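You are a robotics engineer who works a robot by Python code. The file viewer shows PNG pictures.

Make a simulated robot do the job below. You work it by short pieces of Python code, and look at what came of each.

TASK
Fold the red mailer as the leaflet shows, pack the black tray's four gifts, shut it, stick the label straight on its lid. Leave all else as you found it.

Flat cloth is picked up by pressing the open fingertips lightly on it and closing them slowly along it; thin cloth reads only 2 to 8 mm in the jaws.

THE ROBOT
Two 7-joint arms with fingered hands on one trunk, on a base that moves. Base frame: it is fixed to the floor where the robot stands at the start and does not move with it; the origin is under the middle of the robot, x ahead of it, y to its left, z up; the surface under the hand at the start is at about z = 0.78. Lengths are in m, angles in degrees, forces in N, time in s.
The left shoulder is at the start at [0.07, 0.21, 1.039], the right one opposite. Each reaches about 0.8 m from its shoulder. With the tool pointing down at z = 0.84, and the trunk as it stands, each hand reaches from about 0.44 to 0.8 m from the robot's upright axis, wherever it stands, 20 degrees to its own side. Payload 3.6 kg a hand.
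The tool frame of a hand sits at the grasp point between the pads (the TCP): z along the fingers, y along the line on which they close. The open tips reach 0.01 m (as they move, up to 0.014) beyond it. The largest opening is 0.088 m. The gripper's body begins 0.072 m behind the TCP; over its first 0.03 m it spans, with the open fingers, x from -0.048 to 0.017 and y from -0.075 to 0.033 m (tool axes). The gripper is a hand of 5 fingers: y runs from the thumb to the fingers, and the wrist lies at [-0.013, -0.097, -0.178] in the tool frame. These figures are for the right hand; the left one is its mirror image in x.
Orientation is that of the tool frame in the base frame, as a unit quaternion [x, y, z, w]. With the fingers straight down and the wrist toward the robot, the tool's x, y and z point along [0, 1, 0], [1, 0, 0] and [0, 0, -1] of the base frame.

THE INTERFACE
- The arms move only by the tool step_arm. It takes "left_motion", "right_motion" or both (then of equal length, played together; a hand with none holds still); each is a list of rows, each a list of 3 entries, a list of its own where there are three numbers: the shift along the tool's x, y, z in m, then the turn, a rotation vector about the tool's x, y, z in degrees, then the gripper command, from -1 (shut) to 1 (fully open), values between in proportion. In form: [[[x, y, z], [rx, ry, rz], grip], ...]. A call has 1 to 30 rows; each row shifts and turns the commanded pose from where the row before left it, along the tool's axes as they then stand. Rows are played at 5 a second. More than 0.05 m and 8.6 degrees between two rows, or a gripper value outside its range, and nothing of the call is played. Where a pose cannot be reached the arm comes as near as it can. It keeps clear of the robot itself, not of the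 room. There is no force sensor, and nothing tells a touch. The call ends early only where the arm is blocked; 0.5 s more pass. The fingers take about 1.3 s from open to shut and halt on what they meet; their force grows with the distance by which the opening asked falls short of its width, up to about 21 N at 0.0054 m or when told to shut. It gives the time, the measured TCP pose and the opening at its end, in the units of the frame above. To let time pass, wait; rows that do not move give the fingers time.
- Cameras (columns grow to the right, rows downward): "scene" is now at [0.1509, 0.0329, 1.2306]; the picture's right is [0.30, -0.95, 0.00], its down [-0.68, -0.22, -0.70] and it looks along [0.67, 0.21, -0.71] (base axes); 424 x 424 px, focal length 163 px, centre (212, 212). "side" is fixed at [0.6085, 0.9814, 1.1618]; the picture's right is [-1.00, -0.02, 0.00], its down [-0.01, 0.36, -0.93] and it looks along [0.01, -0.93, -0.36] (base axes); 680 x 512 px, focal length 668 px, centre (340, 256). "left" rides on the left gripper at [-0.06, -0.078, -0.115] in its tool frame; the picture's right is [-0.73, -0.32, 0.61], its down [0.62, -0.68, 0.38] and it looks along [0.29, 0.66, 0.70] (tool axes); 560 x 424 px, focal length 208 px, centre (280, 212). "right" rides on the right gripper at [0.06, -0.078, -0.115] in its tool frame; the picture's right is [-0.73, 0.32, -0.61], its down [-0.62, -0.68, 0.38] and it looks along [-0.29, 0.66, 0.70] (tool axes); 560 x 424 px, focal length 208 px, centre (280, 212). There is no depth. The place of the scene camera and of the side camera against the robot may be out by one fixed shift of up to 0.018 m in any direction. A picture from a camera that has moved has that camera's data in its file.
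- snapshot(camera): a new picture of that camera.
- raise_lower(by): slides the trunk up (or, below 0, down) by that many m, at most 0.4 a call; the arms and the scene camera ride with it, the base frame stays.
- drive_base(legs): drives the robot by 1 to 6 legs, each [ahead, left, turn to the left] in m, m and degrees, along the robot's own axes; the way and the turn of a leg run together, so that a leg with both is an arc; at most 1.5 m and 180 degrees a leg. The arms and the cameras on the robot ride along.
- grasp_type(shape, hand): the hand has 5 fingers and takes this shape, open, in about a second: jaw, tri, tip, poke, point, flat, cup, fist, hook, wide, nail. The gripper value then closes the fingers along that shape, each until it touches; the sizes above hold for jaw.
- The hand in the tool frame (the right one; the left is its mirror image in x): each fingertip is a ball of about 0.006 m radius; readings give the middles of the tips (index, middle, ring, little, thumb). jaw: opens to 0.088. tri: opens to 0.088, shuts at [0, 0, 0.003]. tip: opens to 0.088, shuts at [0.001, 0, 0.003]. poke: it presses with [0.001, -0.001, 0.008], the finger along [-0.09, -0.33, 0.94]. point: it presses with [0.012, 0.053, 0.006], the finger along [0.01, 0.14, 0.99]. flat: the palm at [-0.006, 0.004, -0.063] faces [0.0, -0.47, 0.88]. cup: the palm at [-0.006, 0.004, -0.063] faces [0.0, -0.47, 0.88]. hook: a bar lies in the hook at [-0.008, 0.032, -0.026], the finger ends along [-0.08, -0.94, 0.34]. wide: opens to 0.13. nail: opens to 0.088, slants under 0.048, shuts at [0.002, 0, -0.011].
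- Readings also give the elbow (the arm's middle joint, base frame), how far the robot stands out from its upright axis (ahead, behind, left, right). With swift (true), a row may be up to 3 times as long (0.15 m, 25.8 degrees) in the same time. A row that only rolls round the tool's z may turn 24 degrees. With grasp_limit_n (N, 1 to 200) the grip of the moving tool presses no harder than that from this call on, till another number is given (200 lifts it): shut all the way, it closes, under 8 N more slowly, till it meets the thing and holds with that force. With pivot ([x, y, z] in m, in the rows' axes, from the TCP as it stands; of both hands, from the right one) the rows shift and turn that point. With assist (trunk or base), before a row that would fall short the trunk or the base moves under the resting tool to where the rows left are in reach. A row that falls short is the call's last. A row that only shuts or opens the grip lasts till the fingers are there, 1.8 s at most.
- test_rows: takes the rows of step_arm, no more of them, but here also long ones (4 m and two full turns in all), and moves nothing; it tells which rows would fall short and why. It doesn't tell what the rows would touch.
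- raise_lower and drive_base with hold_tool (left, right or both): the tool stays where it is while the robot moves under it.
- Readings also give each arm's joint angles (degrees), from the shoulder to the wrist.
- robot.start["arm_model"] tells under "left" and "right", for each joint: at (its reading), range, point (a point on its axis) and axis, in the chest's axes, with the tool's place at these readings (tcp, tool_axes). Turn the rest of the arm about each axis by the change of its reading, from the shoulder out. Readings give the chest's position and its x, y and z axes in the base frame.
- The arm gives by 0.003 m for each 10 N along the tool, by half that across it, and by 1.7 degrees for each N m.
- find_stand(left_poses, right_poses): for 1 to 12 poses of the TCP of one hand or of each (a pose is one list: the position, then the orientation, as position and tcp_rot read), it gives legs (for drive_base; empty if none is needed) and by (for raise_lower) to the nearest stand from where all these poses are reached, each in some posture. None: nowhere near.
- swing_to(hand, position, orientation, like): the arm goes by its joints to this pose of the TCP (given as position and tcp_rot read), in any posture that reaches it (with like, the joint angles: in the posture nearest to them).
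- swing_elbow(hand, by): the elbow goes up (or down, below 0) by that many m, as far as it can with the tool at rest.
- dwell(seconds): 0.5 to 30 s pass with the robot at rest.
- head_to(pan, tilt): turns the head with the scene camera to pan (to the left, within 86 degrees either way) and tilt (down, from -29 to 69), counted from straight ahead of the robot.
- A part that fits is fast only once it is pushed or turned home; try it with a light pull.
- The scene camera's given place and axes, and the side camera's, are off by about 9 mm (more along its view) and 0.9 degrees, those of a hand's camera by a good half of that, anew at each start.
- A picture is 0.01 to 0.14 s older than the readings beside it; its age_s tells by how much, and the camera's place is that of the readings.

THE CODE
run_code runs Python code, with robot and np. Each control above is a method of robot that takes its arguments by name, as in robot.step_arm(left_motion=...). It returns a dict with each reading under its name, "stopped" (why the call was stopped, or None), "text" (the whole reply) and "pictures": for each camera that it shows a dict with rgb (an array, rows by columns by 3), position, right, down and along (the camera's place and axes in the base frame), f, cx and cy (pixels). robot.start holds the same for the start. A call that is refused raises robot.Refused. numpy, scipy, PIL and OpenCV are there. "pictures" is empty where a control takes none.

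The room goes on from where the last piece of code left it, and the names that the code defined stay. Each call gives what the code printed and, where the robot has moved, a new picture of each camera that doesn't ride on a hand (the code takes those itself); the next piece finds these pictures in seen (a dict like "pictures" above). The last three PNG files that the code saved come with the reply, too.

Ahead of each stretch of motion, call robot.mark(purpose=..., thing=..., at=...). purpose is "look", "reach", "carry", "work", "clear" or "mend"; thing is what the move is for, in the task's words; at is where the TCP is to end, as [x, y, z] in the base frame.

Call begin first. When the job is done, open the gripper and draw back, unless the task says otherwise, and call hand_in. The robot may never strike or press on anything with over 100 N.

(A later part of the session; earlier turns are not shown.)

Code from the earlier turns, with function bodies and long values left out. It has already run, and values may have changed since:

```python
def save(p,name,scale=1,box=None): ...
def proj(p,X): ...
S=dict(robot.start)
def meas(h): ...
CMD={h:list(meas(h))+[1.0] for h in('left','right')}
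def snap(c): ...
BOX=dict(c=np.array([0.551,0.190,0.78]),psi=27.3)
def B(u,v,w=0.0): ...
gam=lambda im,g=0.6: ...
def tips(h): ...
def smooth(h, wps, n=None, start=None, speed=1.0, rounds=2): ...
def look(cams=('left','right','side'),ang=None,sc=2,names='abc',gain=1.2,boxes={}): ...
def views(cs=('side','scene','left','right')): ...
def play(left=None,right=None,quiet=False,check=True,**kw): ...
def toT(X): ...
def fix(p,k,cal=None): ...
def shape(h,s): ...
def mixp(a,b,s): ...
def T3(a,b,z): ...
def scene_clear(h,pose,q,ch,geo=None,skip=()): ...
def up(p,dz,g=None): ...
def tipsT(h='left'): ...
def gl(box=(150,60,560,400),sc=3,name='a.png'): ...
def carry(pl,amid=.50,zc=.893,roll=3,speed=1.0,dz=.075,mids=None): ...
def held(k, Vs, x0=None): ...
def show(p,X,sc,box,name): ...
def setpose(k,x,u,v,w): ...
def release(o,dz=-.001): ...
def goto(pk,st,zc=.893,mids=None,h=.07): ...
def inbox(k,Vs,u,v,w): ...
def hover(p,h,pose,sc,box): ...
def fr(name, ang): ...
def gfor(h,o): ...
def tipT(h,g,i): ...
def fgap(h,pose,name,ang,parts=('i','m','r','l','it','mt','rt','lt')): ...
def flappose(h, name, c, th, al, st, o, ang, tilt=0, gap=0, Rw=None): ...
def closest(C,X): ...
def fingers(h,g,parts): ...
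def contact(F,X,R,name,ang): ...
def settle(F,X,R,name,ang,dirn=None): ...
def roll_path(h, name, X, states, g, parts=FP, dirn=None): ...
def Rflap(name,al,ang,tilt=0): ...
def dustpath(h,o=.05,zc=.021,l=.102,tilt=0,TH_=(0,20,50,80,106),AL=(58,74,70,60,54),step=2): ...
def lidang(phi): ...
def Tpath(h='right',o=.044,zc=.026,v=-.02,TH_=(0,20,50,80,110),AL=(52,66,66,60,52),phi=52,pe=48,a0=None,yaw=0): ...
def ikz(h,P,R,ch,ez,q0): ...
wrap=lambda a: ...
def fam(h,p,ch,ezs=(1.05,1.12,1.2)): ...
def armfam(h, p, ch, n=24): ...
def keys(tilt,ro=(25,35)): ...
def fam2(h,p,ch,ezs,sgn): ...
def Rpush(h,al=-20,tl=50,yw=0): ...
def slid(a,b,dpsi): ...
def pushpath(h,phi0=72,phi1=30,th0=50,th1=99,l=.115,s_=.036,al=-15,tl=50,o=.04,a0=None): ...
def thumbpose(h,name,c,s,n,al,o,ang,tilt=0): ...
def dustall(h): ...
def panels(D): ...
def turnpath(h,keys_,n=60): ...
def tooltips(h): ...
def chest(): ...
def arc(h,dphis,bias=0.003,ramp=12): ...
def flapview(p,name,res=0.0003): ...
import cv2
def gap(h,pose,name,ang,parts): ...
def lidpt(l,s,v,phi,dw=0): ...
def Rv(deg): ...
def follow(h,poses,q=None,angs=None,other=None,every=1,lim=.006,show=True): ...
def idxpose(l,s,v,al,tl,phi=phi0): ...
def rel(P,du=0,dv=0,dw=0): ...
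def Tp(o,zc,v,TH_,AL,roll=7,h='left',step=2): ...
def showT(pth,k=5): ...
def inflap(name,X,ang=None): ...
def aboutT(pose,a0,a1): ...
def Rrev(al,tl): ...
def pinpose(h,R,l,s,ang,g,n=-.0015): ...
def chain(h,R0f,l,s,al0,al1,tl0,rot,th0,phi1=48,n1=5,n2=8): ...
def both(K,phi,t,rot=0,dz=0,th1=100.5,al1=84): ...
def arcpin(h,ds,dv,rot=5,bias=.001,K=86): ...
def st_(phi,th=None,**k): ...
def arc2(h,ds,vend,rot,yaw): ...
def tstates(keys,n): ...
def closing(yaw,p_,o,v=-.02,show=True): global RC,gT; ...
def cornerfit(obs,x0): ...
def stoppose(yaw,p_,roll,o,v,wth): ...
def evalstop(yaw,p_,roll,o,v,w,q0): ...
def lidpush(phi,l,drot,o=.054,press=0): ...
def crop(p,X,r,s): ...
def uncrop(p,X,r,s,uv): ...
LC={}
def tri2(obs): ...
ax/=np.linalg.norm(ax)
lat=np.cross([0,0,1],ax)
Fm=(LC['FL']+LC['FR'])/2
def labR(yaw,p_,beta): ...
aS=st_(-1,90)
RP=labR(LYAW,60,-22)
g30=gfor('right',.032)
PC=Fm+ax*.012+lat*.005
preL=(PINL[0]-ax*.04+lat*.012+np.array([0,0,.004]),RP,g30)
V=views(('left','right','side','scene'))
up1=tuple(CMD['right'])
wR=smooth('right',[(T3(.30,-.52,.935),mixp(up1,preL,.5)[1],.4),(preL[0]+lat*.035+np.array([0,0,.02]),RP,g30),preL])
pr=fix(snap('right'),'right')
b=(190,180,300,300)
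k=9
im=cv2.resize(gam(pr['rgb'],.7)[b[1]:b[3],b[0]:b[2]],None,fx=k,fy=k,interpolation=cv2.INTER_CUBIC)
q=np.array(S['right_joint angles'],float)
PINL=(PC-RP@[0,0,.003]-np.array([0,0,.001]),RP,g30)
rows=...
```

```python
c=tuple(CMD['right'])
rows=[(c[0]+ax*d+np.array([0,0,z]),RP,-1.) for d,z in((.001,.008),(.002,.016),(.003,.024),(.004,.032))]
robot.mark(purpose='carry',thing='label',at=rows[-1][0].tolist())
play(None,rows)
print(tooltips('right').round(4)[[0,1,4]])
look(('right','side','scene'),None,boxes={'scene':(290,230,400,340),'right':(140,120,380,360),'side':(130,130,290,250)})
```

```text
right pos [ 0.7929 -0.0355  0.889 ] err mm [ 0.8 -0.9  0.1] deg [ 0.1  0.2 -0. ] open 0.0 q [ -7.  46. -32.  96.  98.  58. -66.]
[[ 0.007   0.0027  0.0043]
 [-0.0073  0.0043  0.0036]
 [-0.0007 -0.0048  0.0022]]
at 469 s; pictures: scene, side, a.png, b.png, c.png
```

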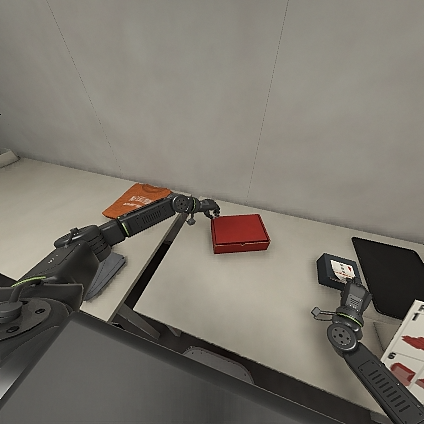

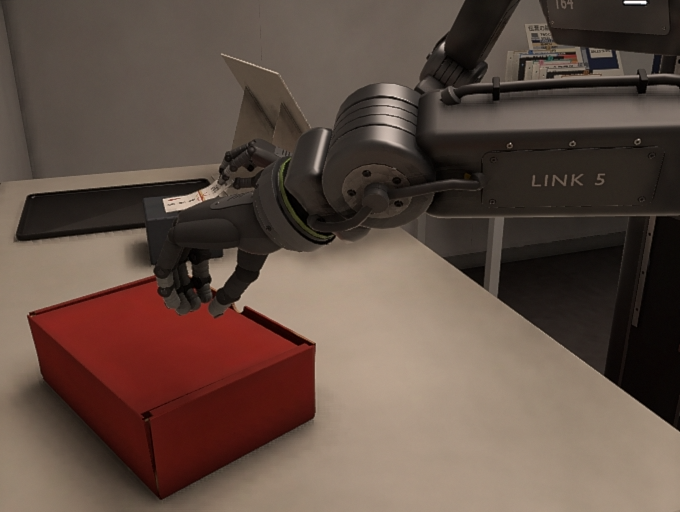

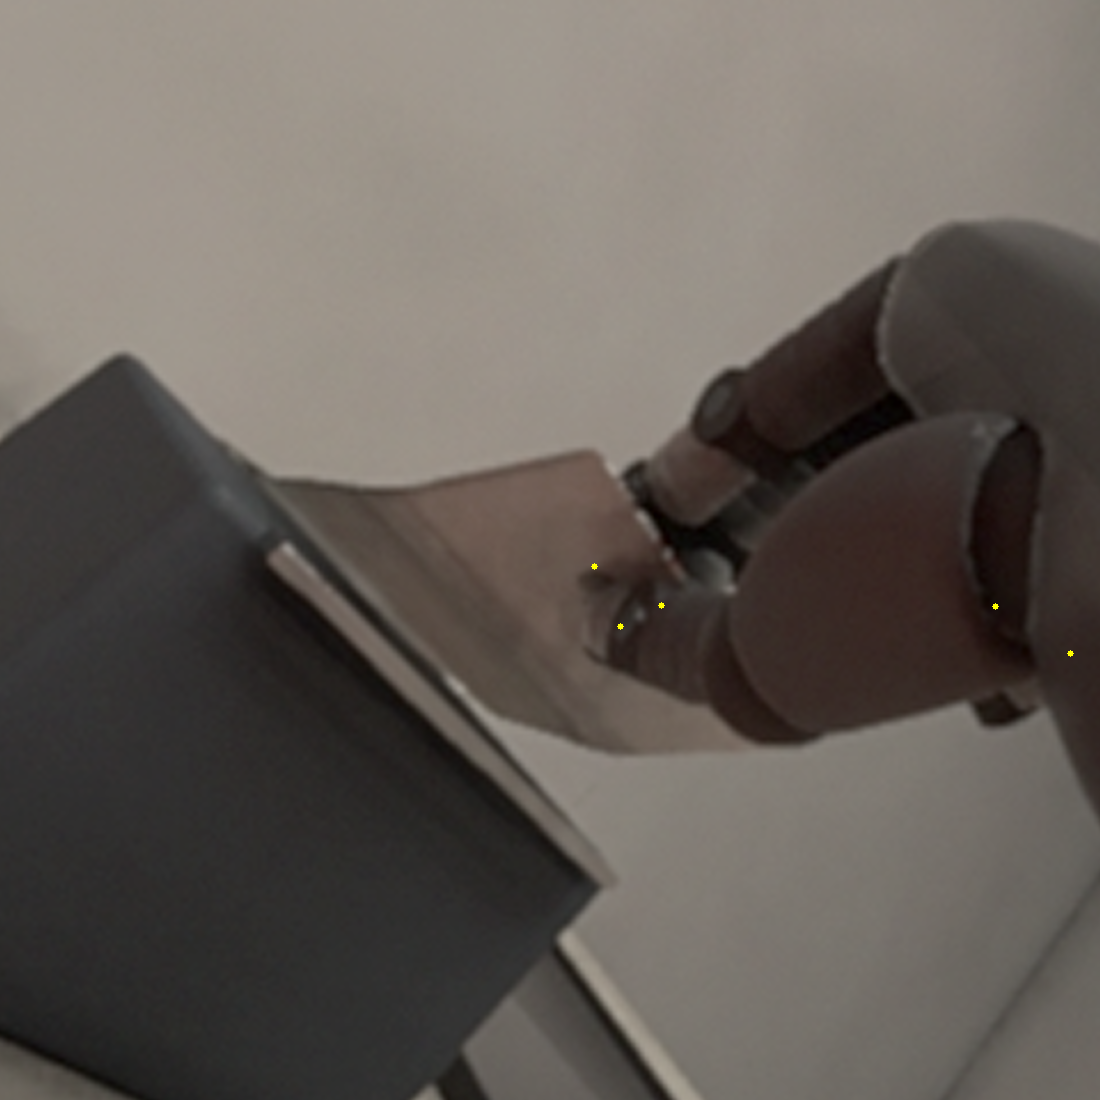

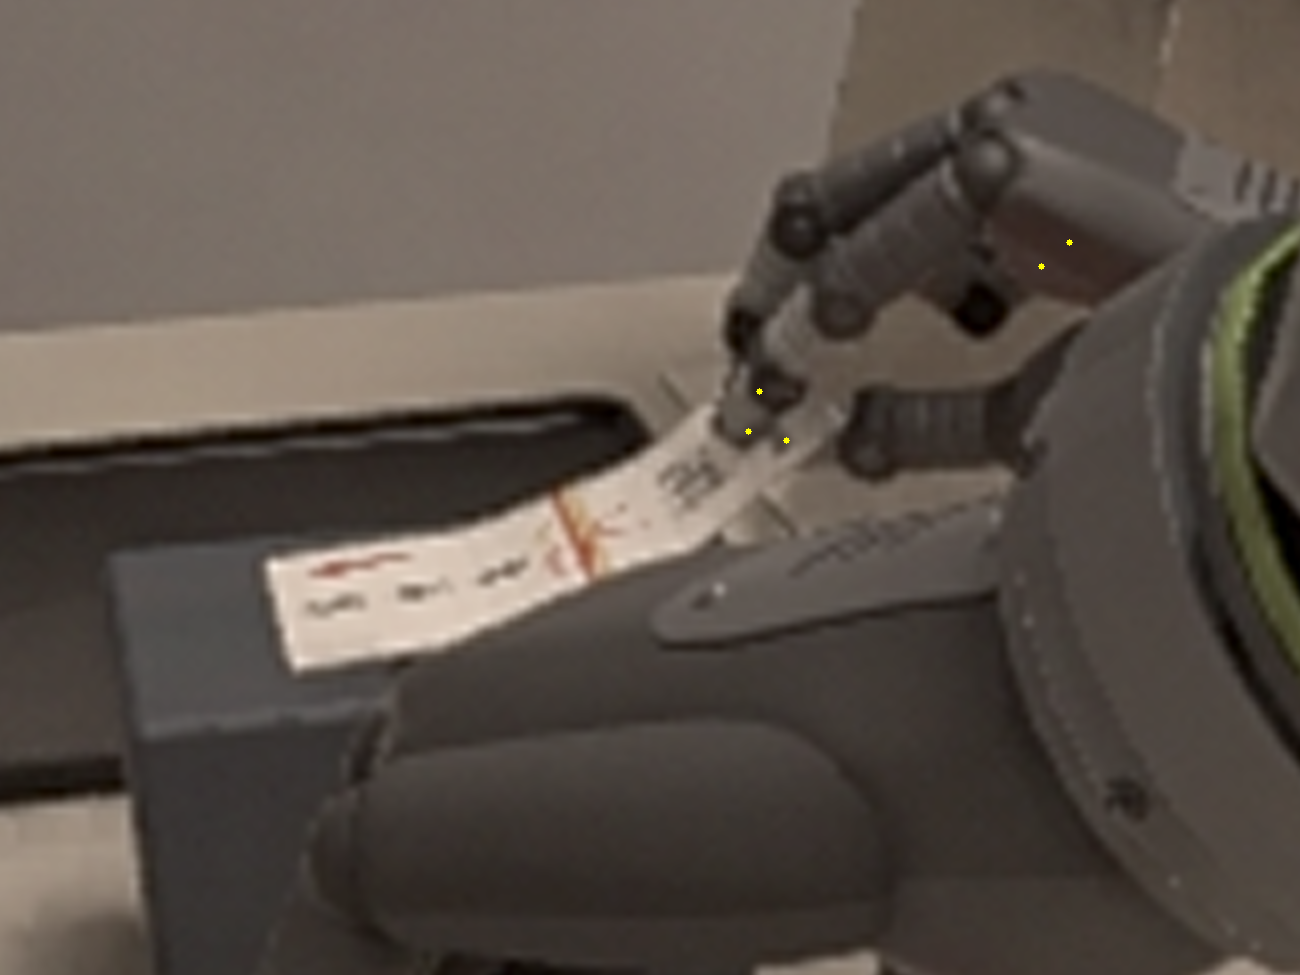

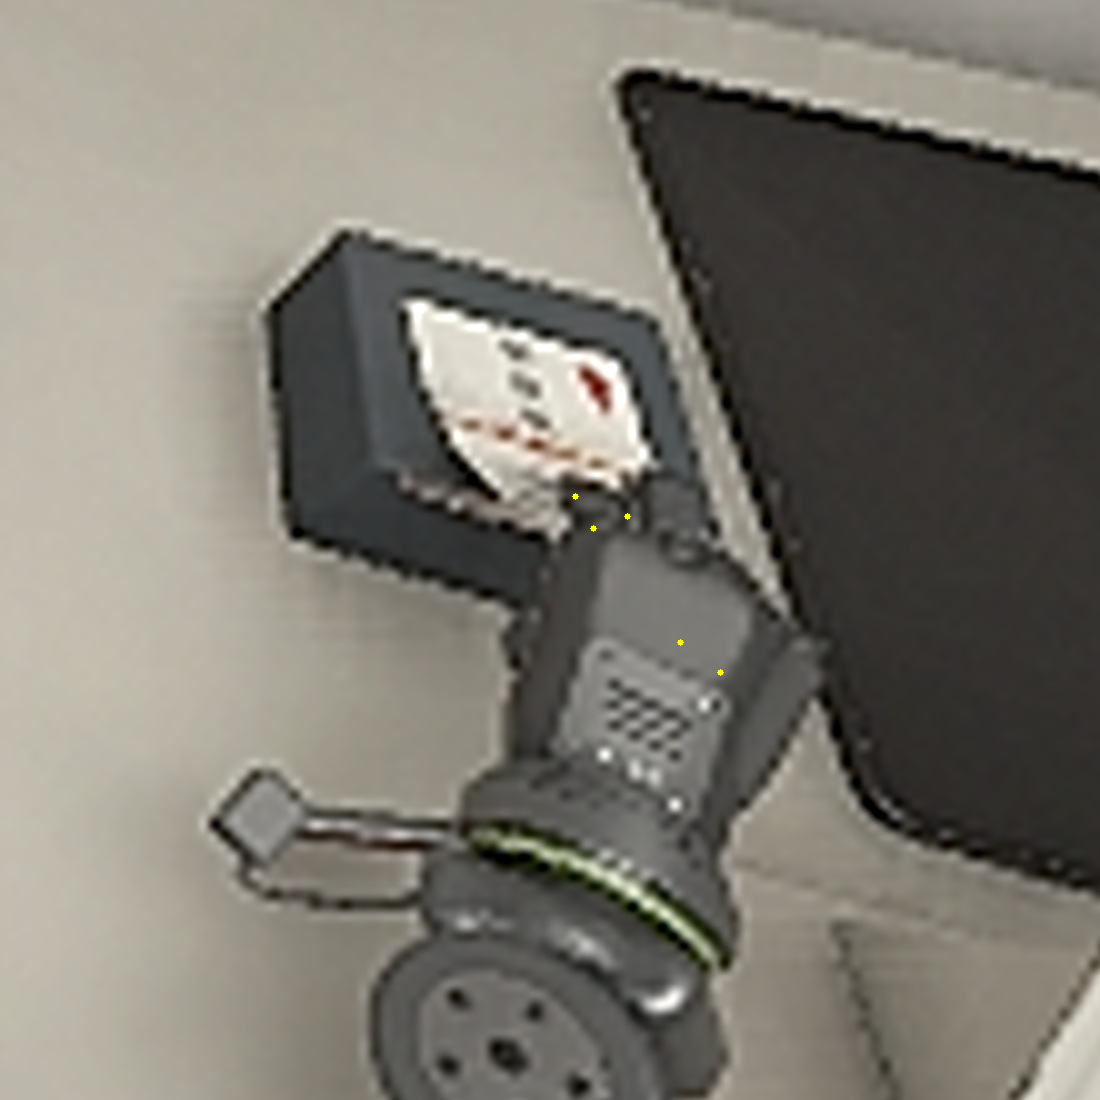

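```python
rows=[(c[0]+ax*d+lat*l_+np.array([0,0,z]),RP,-1.) for d,l_,z in((.008,0,.046),(.014,0,.06),(.02,.002,.075),(.025,.008,.09),(.028,.018,.102))]
q=np.array(S['right_joint angles'],float)
for p in rows[::2]:
    r=ikz('right',p[0],p[1],chest(),S['right_elbow'][2]+(p[0][2]-CMD['right'][0][2])*.3,q);print(np.round(r[0]),np.round(scene_clear('right',p,r[0],chest())['leaf'],3))
robot.mark(purpose='carry',thing='label',at=rows[-1][0].tolist())
play(None,rows)
look(('right','side','scene'),None,boxes={'scene':(290,220,400,330),'right':(140,120,380,360),'side':(130,110,290,230)})
```

```text
[ -6.  48. -33.  99. 101.  59. -68.] [0.051 0.036]
[ -5.  50. -32. 103. 106.  58. -73.] [0.052 0.037]
[ -1.  52. -35. 108. 112.  61. -79.] [0.063 0.051]
right pos [ 0.8098 -0.0106  0.9605] err mm [ 0.7 -0.8  1.6] deg [ 0.1  0.3 -0.2] open 0.0 q [ -5.  48. -27. 109. 110.  56. -82.]
at 470 s; pictures: scene, side, a.png, b.png, c.png
```

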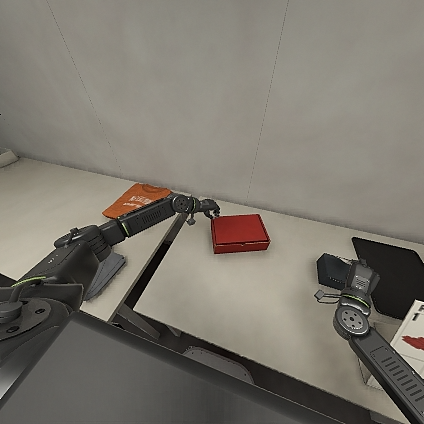

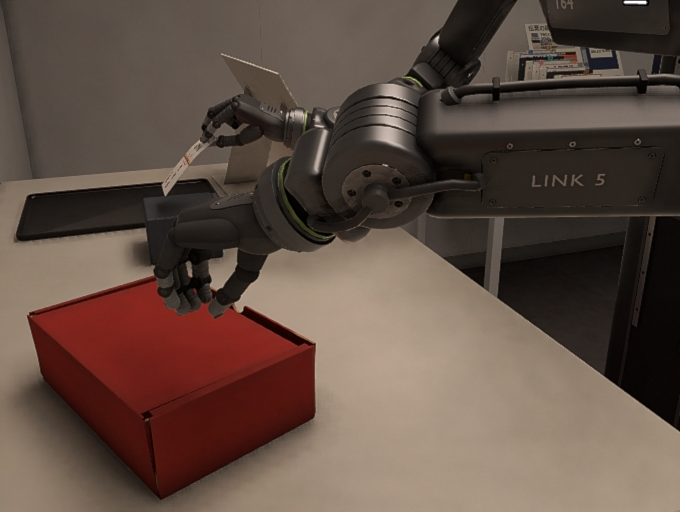

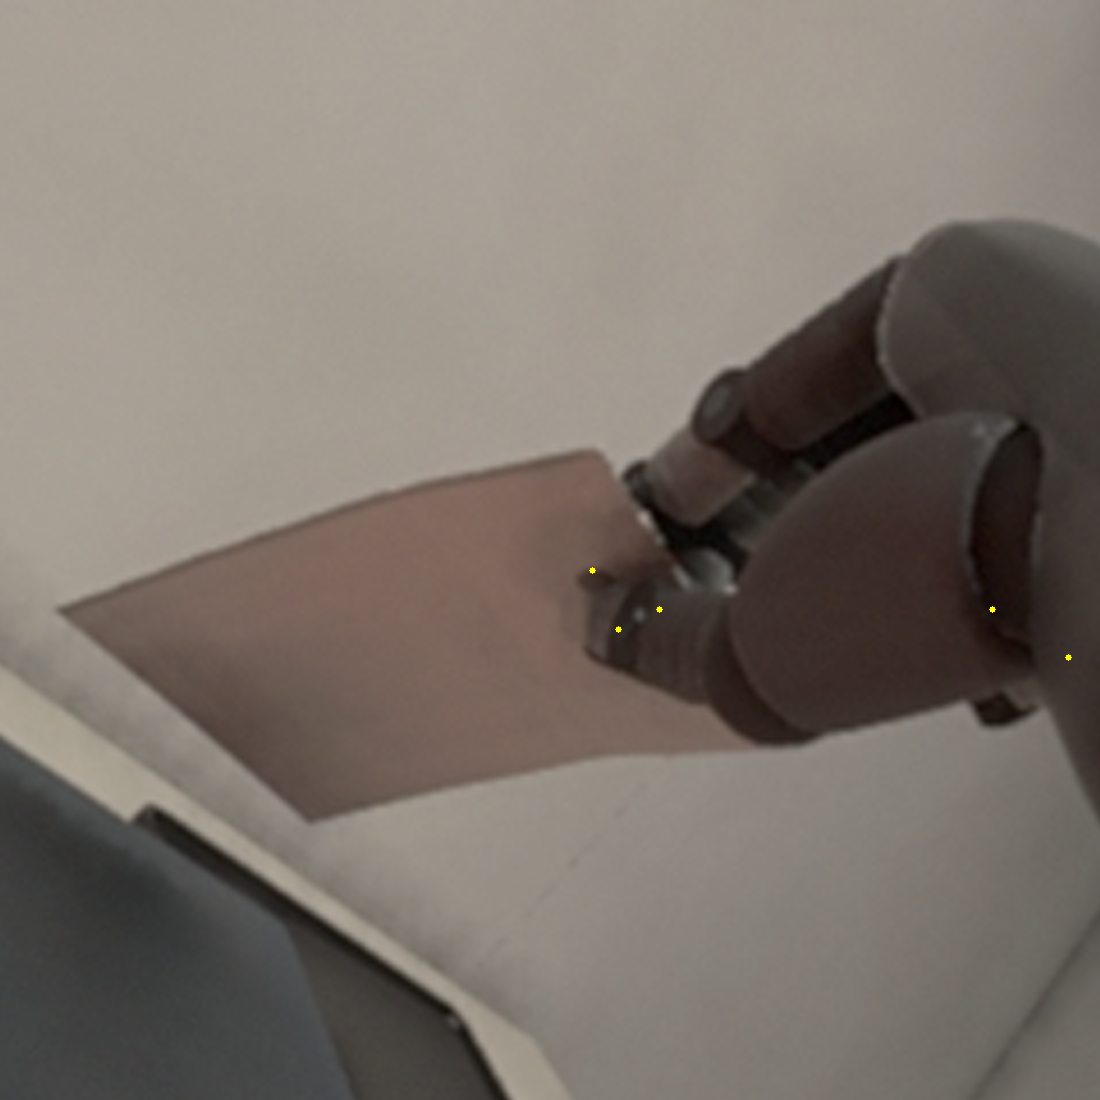

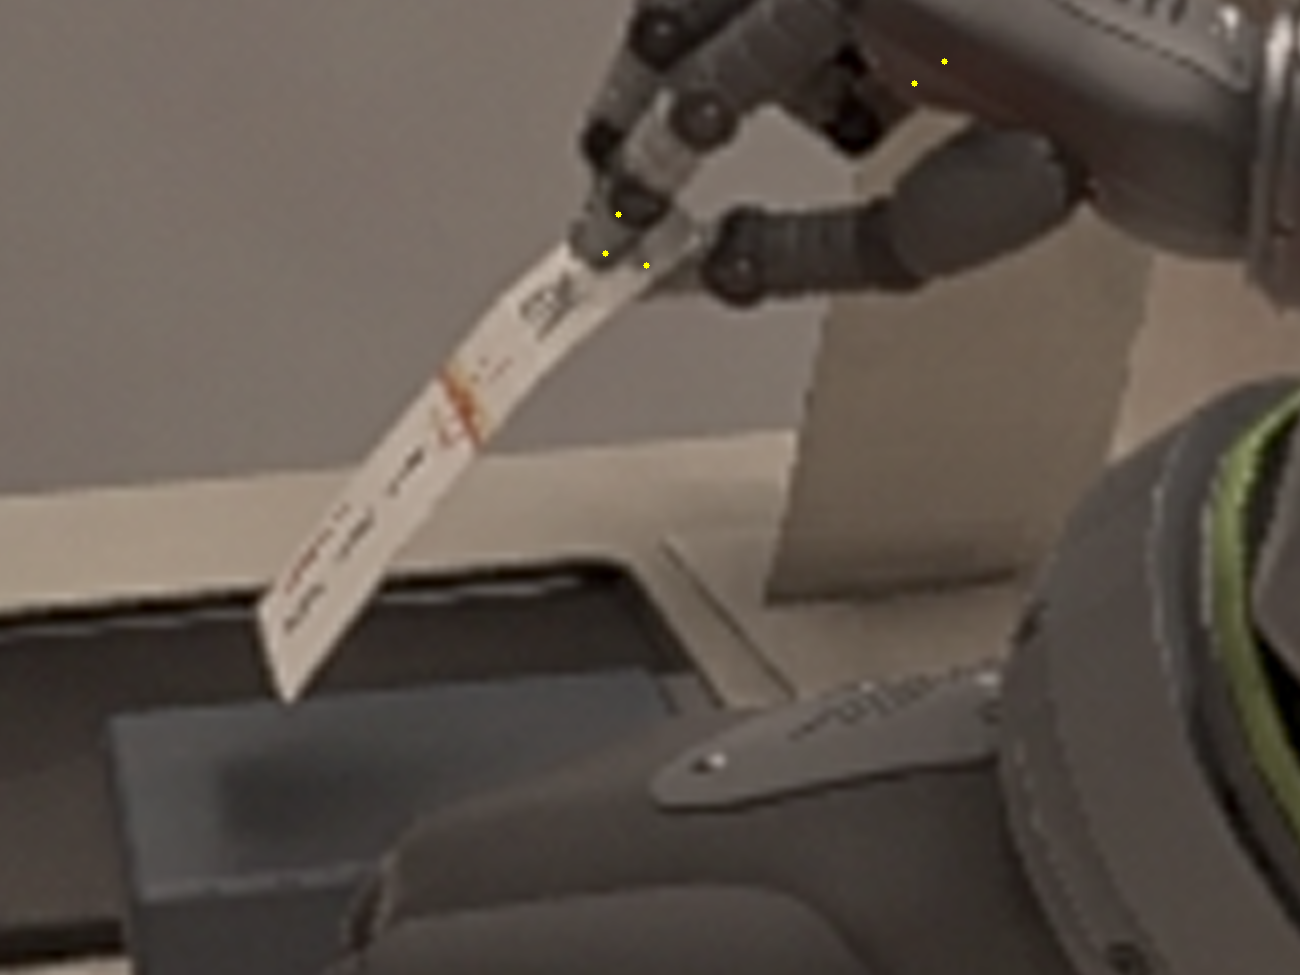

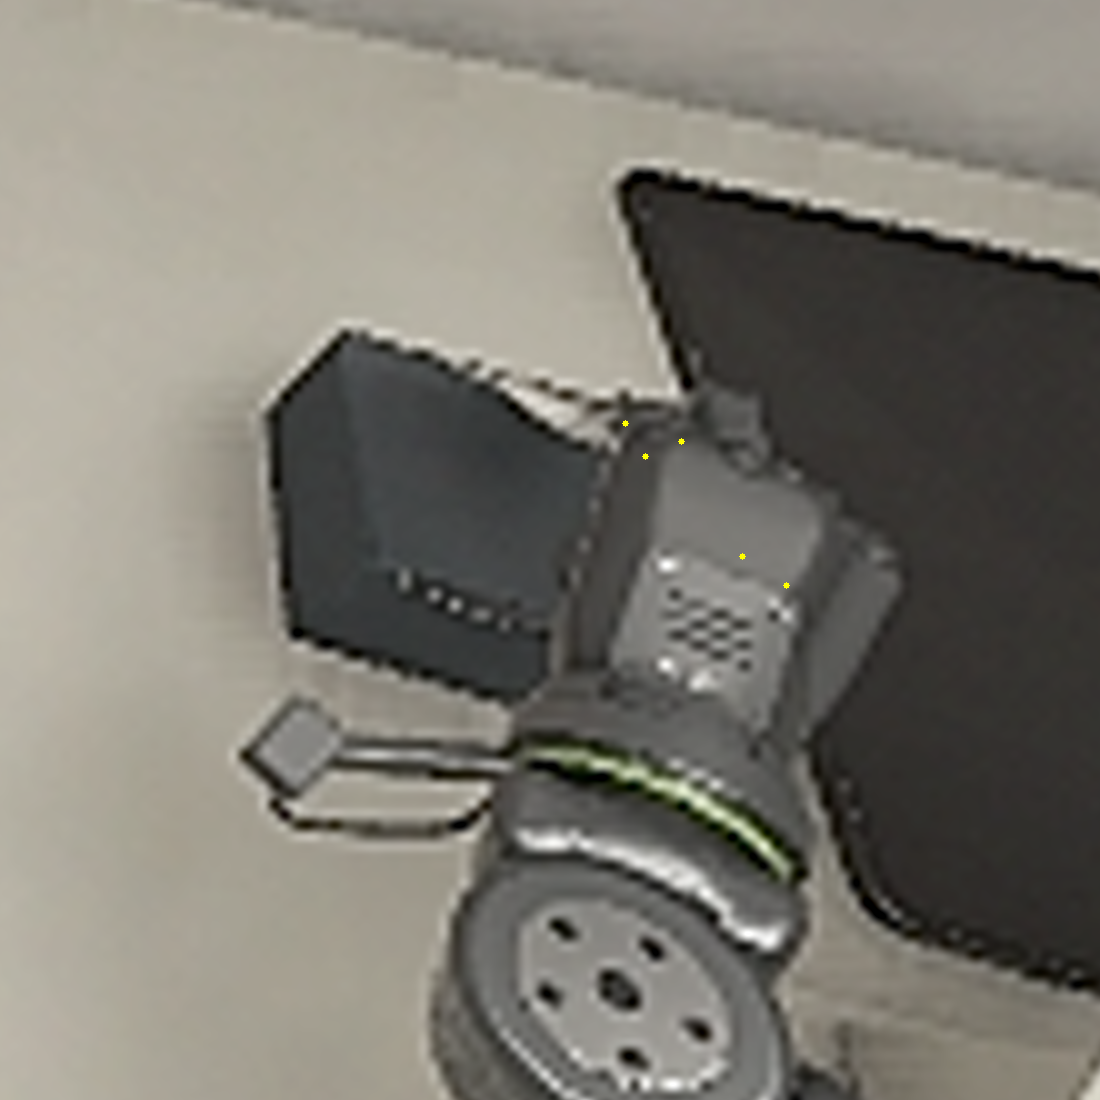

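```python
import inspect
V=views(['left','right','side','scene'])
print(type(V), [type(v) for v in V])
from PIL import Image
for n,p in zip(['left','right','side','scene'],V):
    print(n,p['rgb'].shape,np.round(p['position'],3))
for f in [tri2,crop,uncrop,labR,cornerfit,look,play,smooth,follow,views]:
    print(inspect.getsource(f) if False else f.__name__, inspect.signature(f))
Image.fromarray(V[1]['rgb']).resize((1120,848),Image.LANCZOS).save('r.png')
Image.fromarray(V[0]['rgb']).resize((1120,848),Image.LANCZOS).save('l.png')
Image.fromarray(V[2]['rgb']).resize((1360,1024),Image.LANCZOS).save('s.png')
print(BOX)
```

```text
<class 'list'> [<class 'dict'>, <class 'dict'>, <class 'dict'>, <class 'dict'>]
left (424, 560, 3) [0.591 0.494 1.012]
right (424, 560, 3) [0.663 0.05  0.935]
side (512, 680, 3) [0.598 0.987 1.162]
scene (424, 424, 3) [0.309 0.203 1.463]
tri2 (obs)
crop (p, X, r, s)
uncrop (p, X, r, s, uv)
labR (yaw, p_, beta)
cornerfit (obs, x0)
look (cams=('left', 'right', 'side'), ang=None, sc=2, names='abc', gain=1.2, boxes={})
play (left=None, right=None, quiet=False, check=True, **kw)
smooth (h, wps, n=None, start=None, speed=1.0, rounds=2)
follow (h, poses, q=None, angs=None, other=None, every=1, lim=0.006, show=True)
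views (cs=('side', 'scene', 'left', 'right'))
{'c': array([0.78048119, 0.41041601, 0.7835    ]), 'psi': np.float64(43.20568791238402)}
at 470 s; pictures: r.png, l.png, s.png
```

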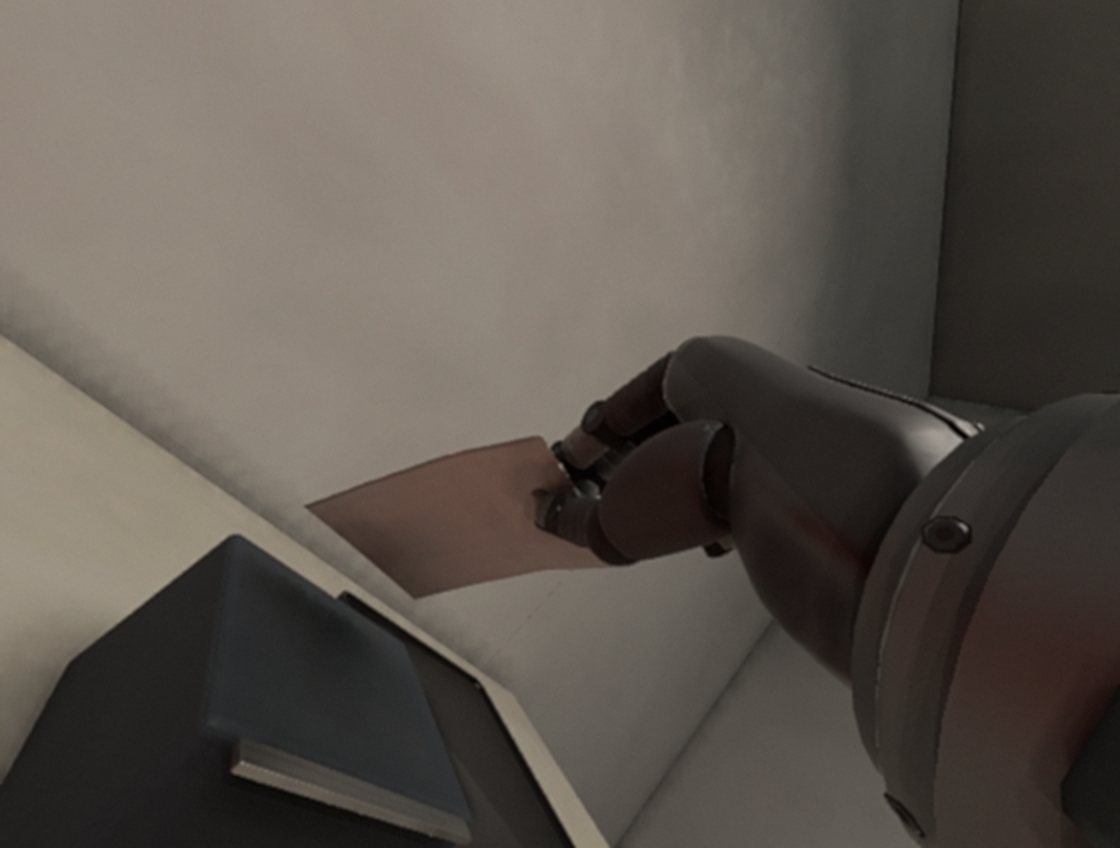

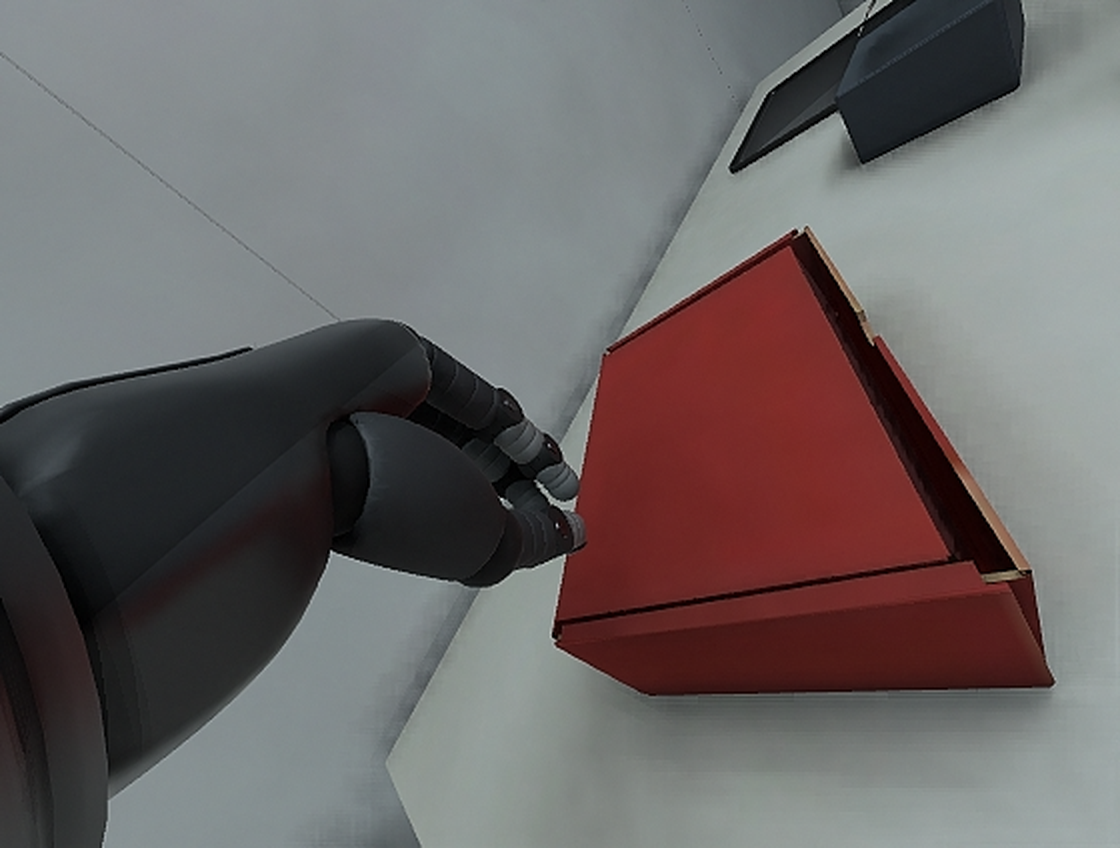

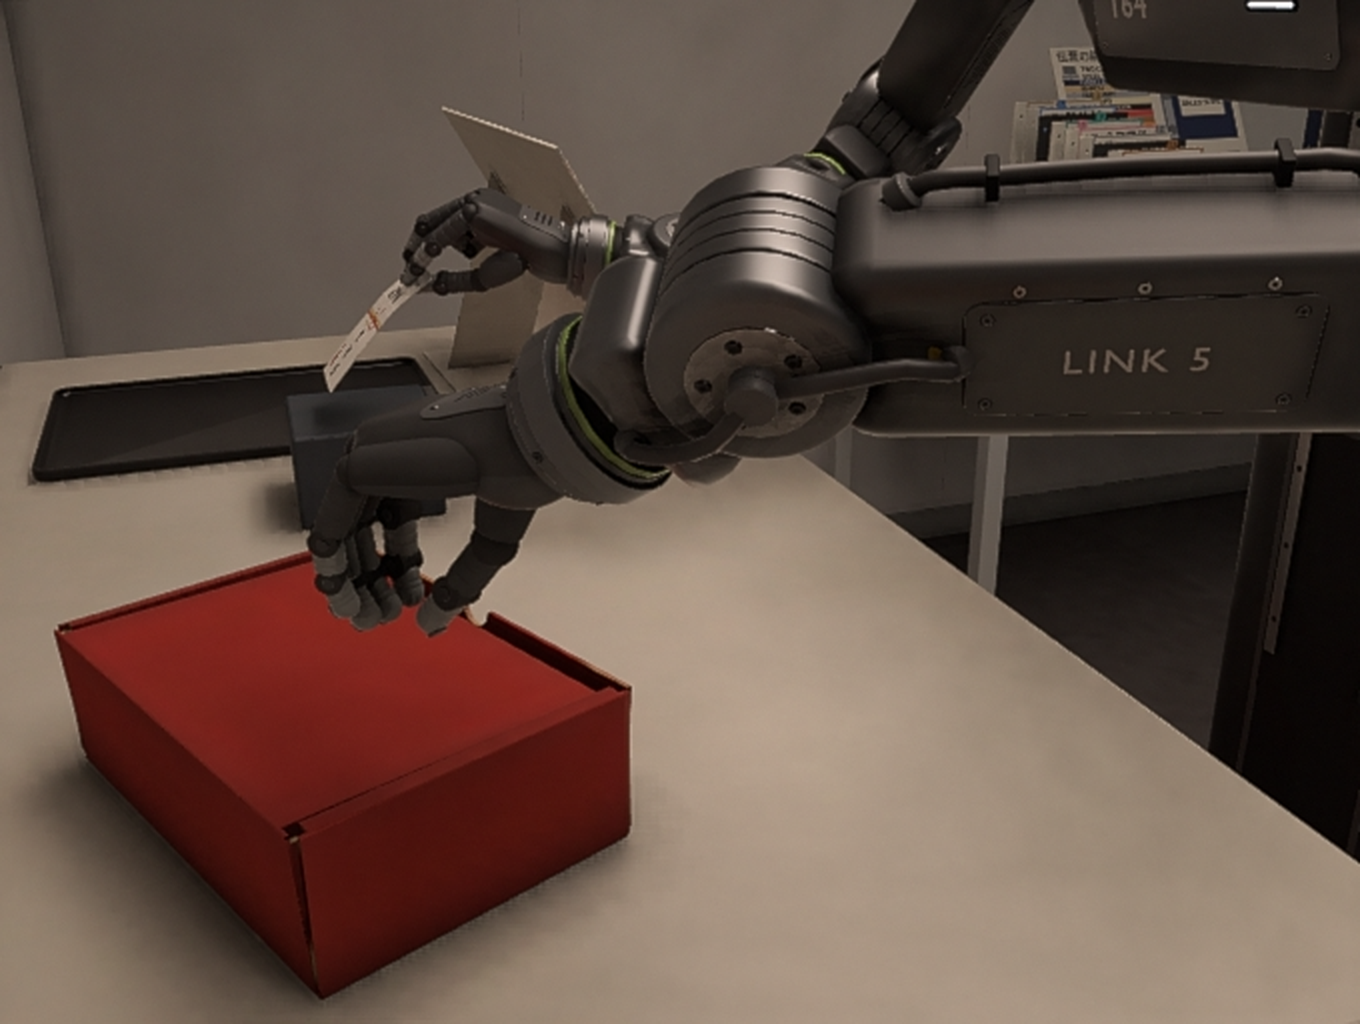

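```python
def zoom(p,box,s,name,g=0.7):
    a=(255*(p['rgb']/255.)**g).astype(np.uint8)
    im=Image.fromarray(a).crop(box); im=im.resize((im.width*s,im.height*s),Image.BICUBIC); im.save(name)
zoom(V[1],(140,200,330,315),6,'r.png')
zoom(V[2],(150,110,250,210),10,'s.png')
print(proj(V[3],np.array([0.85,0.0,0.93])))
u,v=proj(V[3],np.array([0.84,0.0,0.93]))[:2]
print(u,v)
bx=(int(u)-30,int(v)-30,int(u)+30,int(v)+30); print(bx)
zoom(V[3],bx,14,'c.png',1.0)
```

```text
[347.6257925  258.74768874]
347.18940382392014 260.72579751552325
(317, 230, 377, 290)
at 470 s; pictures: r.png, s.png, c.png
```

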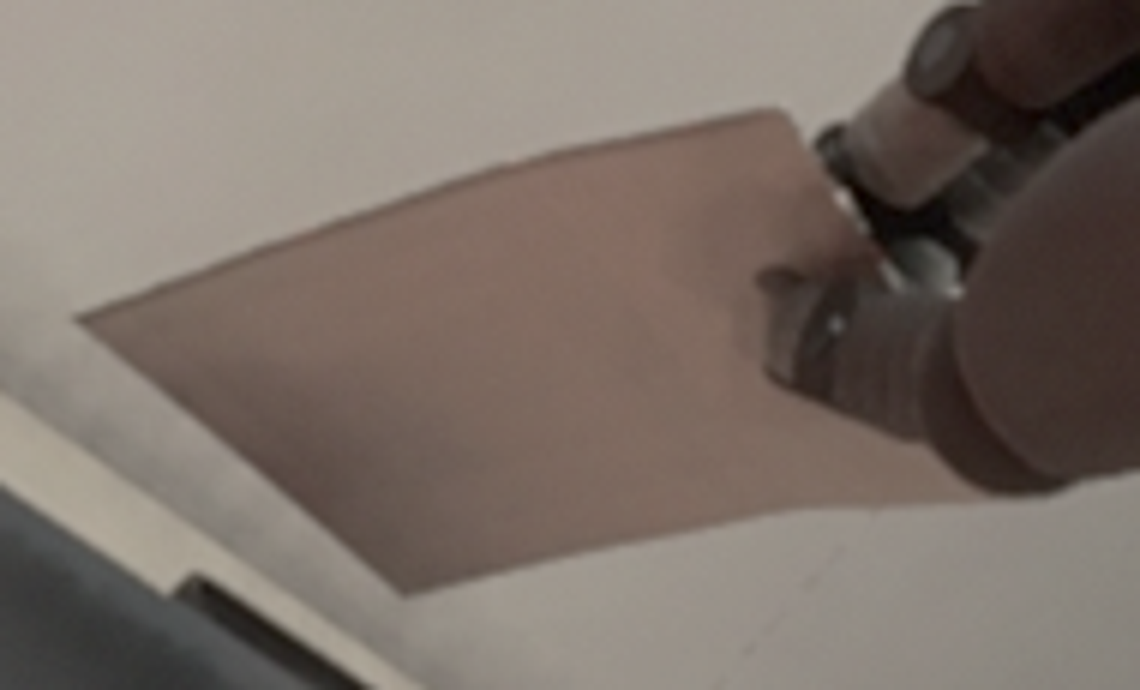

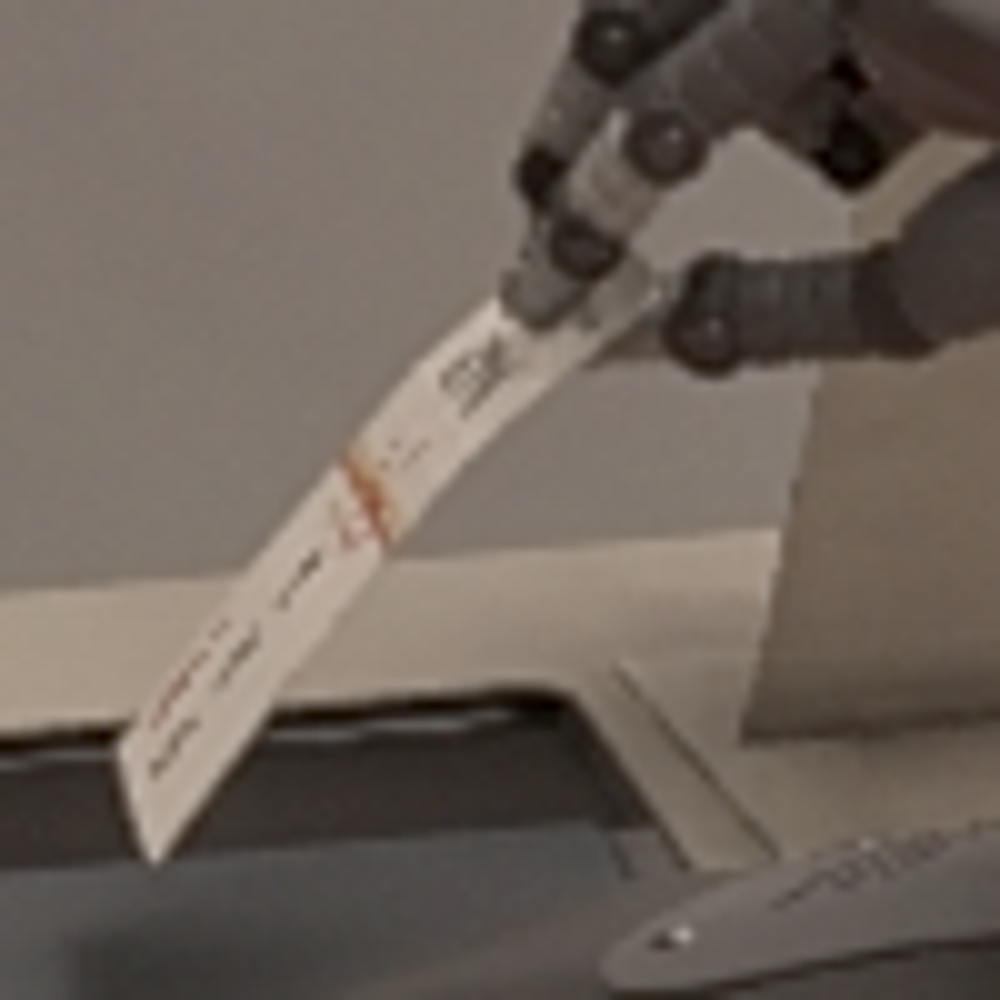

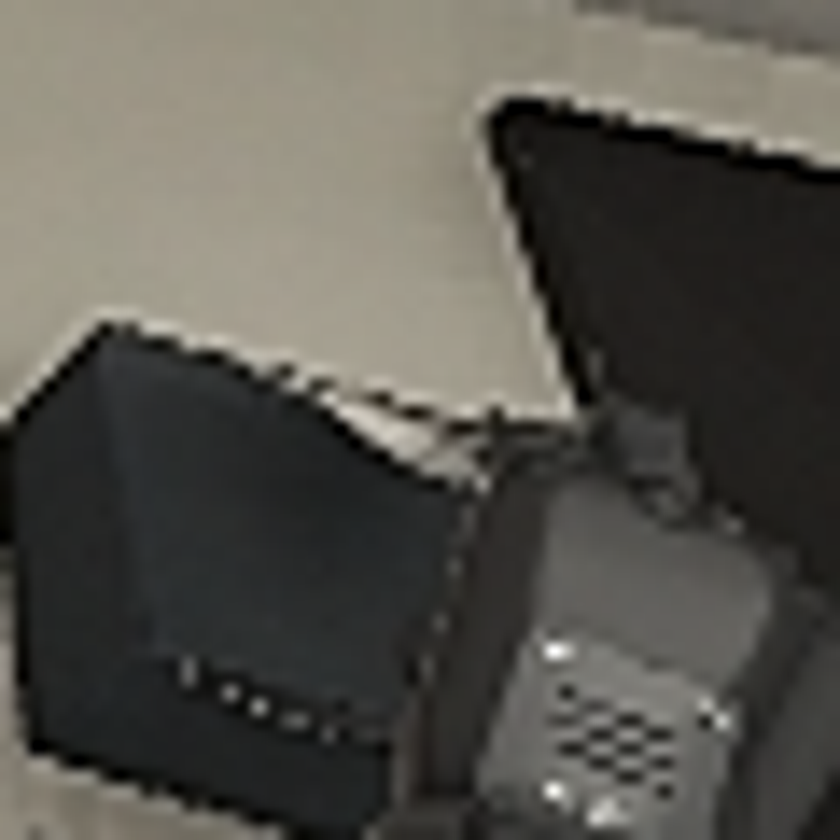

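```python
from scipy.optimize import least_squares
from scipy.spatial.transform import Rotation as Rot
LL,LW=0.115,0.077
def labpts(x,LL=LL,LW=LW):
    c=x[:3]; R=Rot.from_euler('ZXY',[x[3],x[4],0],degrees=True).as_matrix()  # yaw, roll about the long axis' horizontal
    f,l,n=R[:,0],R[:,1],R[:,2]
    P={}; p=c.copy()
    for k in range(4):
        P['L%d'%k]=p+l*LW/2; P['R%d'%k]=p-l*LW/2; P['C%d'%k]=p.copy()
        if k<3:
            a=np.radians(x[5+k]); p=p+(f*np.cos(a)-n*np.sin(a))*LL/3
    return P
def zz(box,s,uv): return np.array([box[0]+uv[0]/s,box[1]+uv[1]/s])
br=(140,200); bs=(150,110)
obs=[(V[1],'L3',zz(br,6,(76,319)),1),(V[1],'R3',zz(br,6,(408,597)),1),(V[1],'L0',zz(br,6,(783,107)),1),(V[1],'L1',zz(br,6,(520,160)),.3),(V[1],'R1',zz(br,6,(812,507)),.5),
     (V[2],'L3',zz(bs,10,(155,868)),1),(V[2],'R3',zz(bs,10,(114,746)),1),(V[2],'L1',zz(bs,10,(465,463)),.4),(V[2],'R1',zz(bs,10,(412,367)),.4),(V[2],'L0',zz(bs,10,(668,285)),.4)]
def res(x):
    P=labpts(x[:8]); r=[]
    for p,k,uv,w in obs:
        d=np.array(proj(p,P[k])[:2])-uv
        if p is V[2]: d=d-x[8:10]
        r+=list(w*d)
    r+=list(x[8:10]*0.3)
    return np.array(r)
x0=np.array([0.8,-0.012,0.965,18.7,0,35,45,50,0,0])
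s_=least_squares(res,x0); print(np.round(s_.x,4)); print(np.round(s_.fun,1))
P=labpts(s_.x[:8])
for k in P: print(k,np.round(P[k],4))
m=meas('right'); print(m[0], )
print(tips('right'))
```

```text
[ 0.8029 -0.0194  0.9667 18.7684  1.4398 35.948  47.9896 47.9927  0.4094 -0.3572]
[-0.2  0.1  0.4  0.   0.1  0.  -0.  -0.  -0.8 -0.2 -0.3 -0.1  0.1  0.2  0.3 -0.3  0.1 -0.1  0.2  0.1  0.1 -0.1]
L0 [0.7905 0.0171 0.9676]
R0 [ 0.8153 -0.0558  0.9657]
C0 [ 0.8029 -0.0194  0.9667]
L1 [0.8197 0.0276 0.9451]
R1 [ 0.8445 -0.0453  0.9432]
C1 [ 0.8321 -0.0088  0.9442]
L2 [0.8438 0.0365 0.9167]
R2 [ 0.8686 -0.0364  0.9147]
C2 [0.8562 0.0001 0.9157]
L3 [0.8679 0.0455 0.8882]
R3 [ 0.8926 -0.0274  0.8863]
C3 [0.8802 0.009  0.8872]
[ 0.8098 -0.0106  0.9605]
[[ 0.81495369 -0.00372545  0.95952022]
 [ 0.81492697 -0.01745306  0.96388965]
 [ 0.75980276 -0.0264609   0.98630461]
 [ 0.75539756 -0.03643418  0.98870833]
 [ 0.80942911 -0.01226309  0.95545356]]
at 470 s; pictures: none, as the robot has not moved
```

```python
LABX=s_.x[:8].copy(); LABT=(meas('right')[0].copy(),)
print(meas('right'))
zoom(V[0],(265,100,545,360),4,'l.png',0.6)
zoom(V[2],(15,260,335,510),4,'s.png',0.6)
u,v=proj(V[3],B(0,0,0.077))[:2]; print(u,v)
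bx=(int(u)-50,int(v)-45,int(u)+50,int(v)+45); print(bx)
zoom(V[3],bx,10,'c.png',0.7)
```

```text
(array([ 0.8098, -0.0106,  0.9605]), array([[ 0.01235985,  0.47800626,  0.87826946],
       [ 0.98247621,  0.15755811, -0.09957881],
       [-0.18597777,  0.86410963, -0.46768239]]))
238.43101388723332 227.67637212970322
(188, 182, 288, 272)
at 470 s; pictures: l.png, s.png, c.png
```

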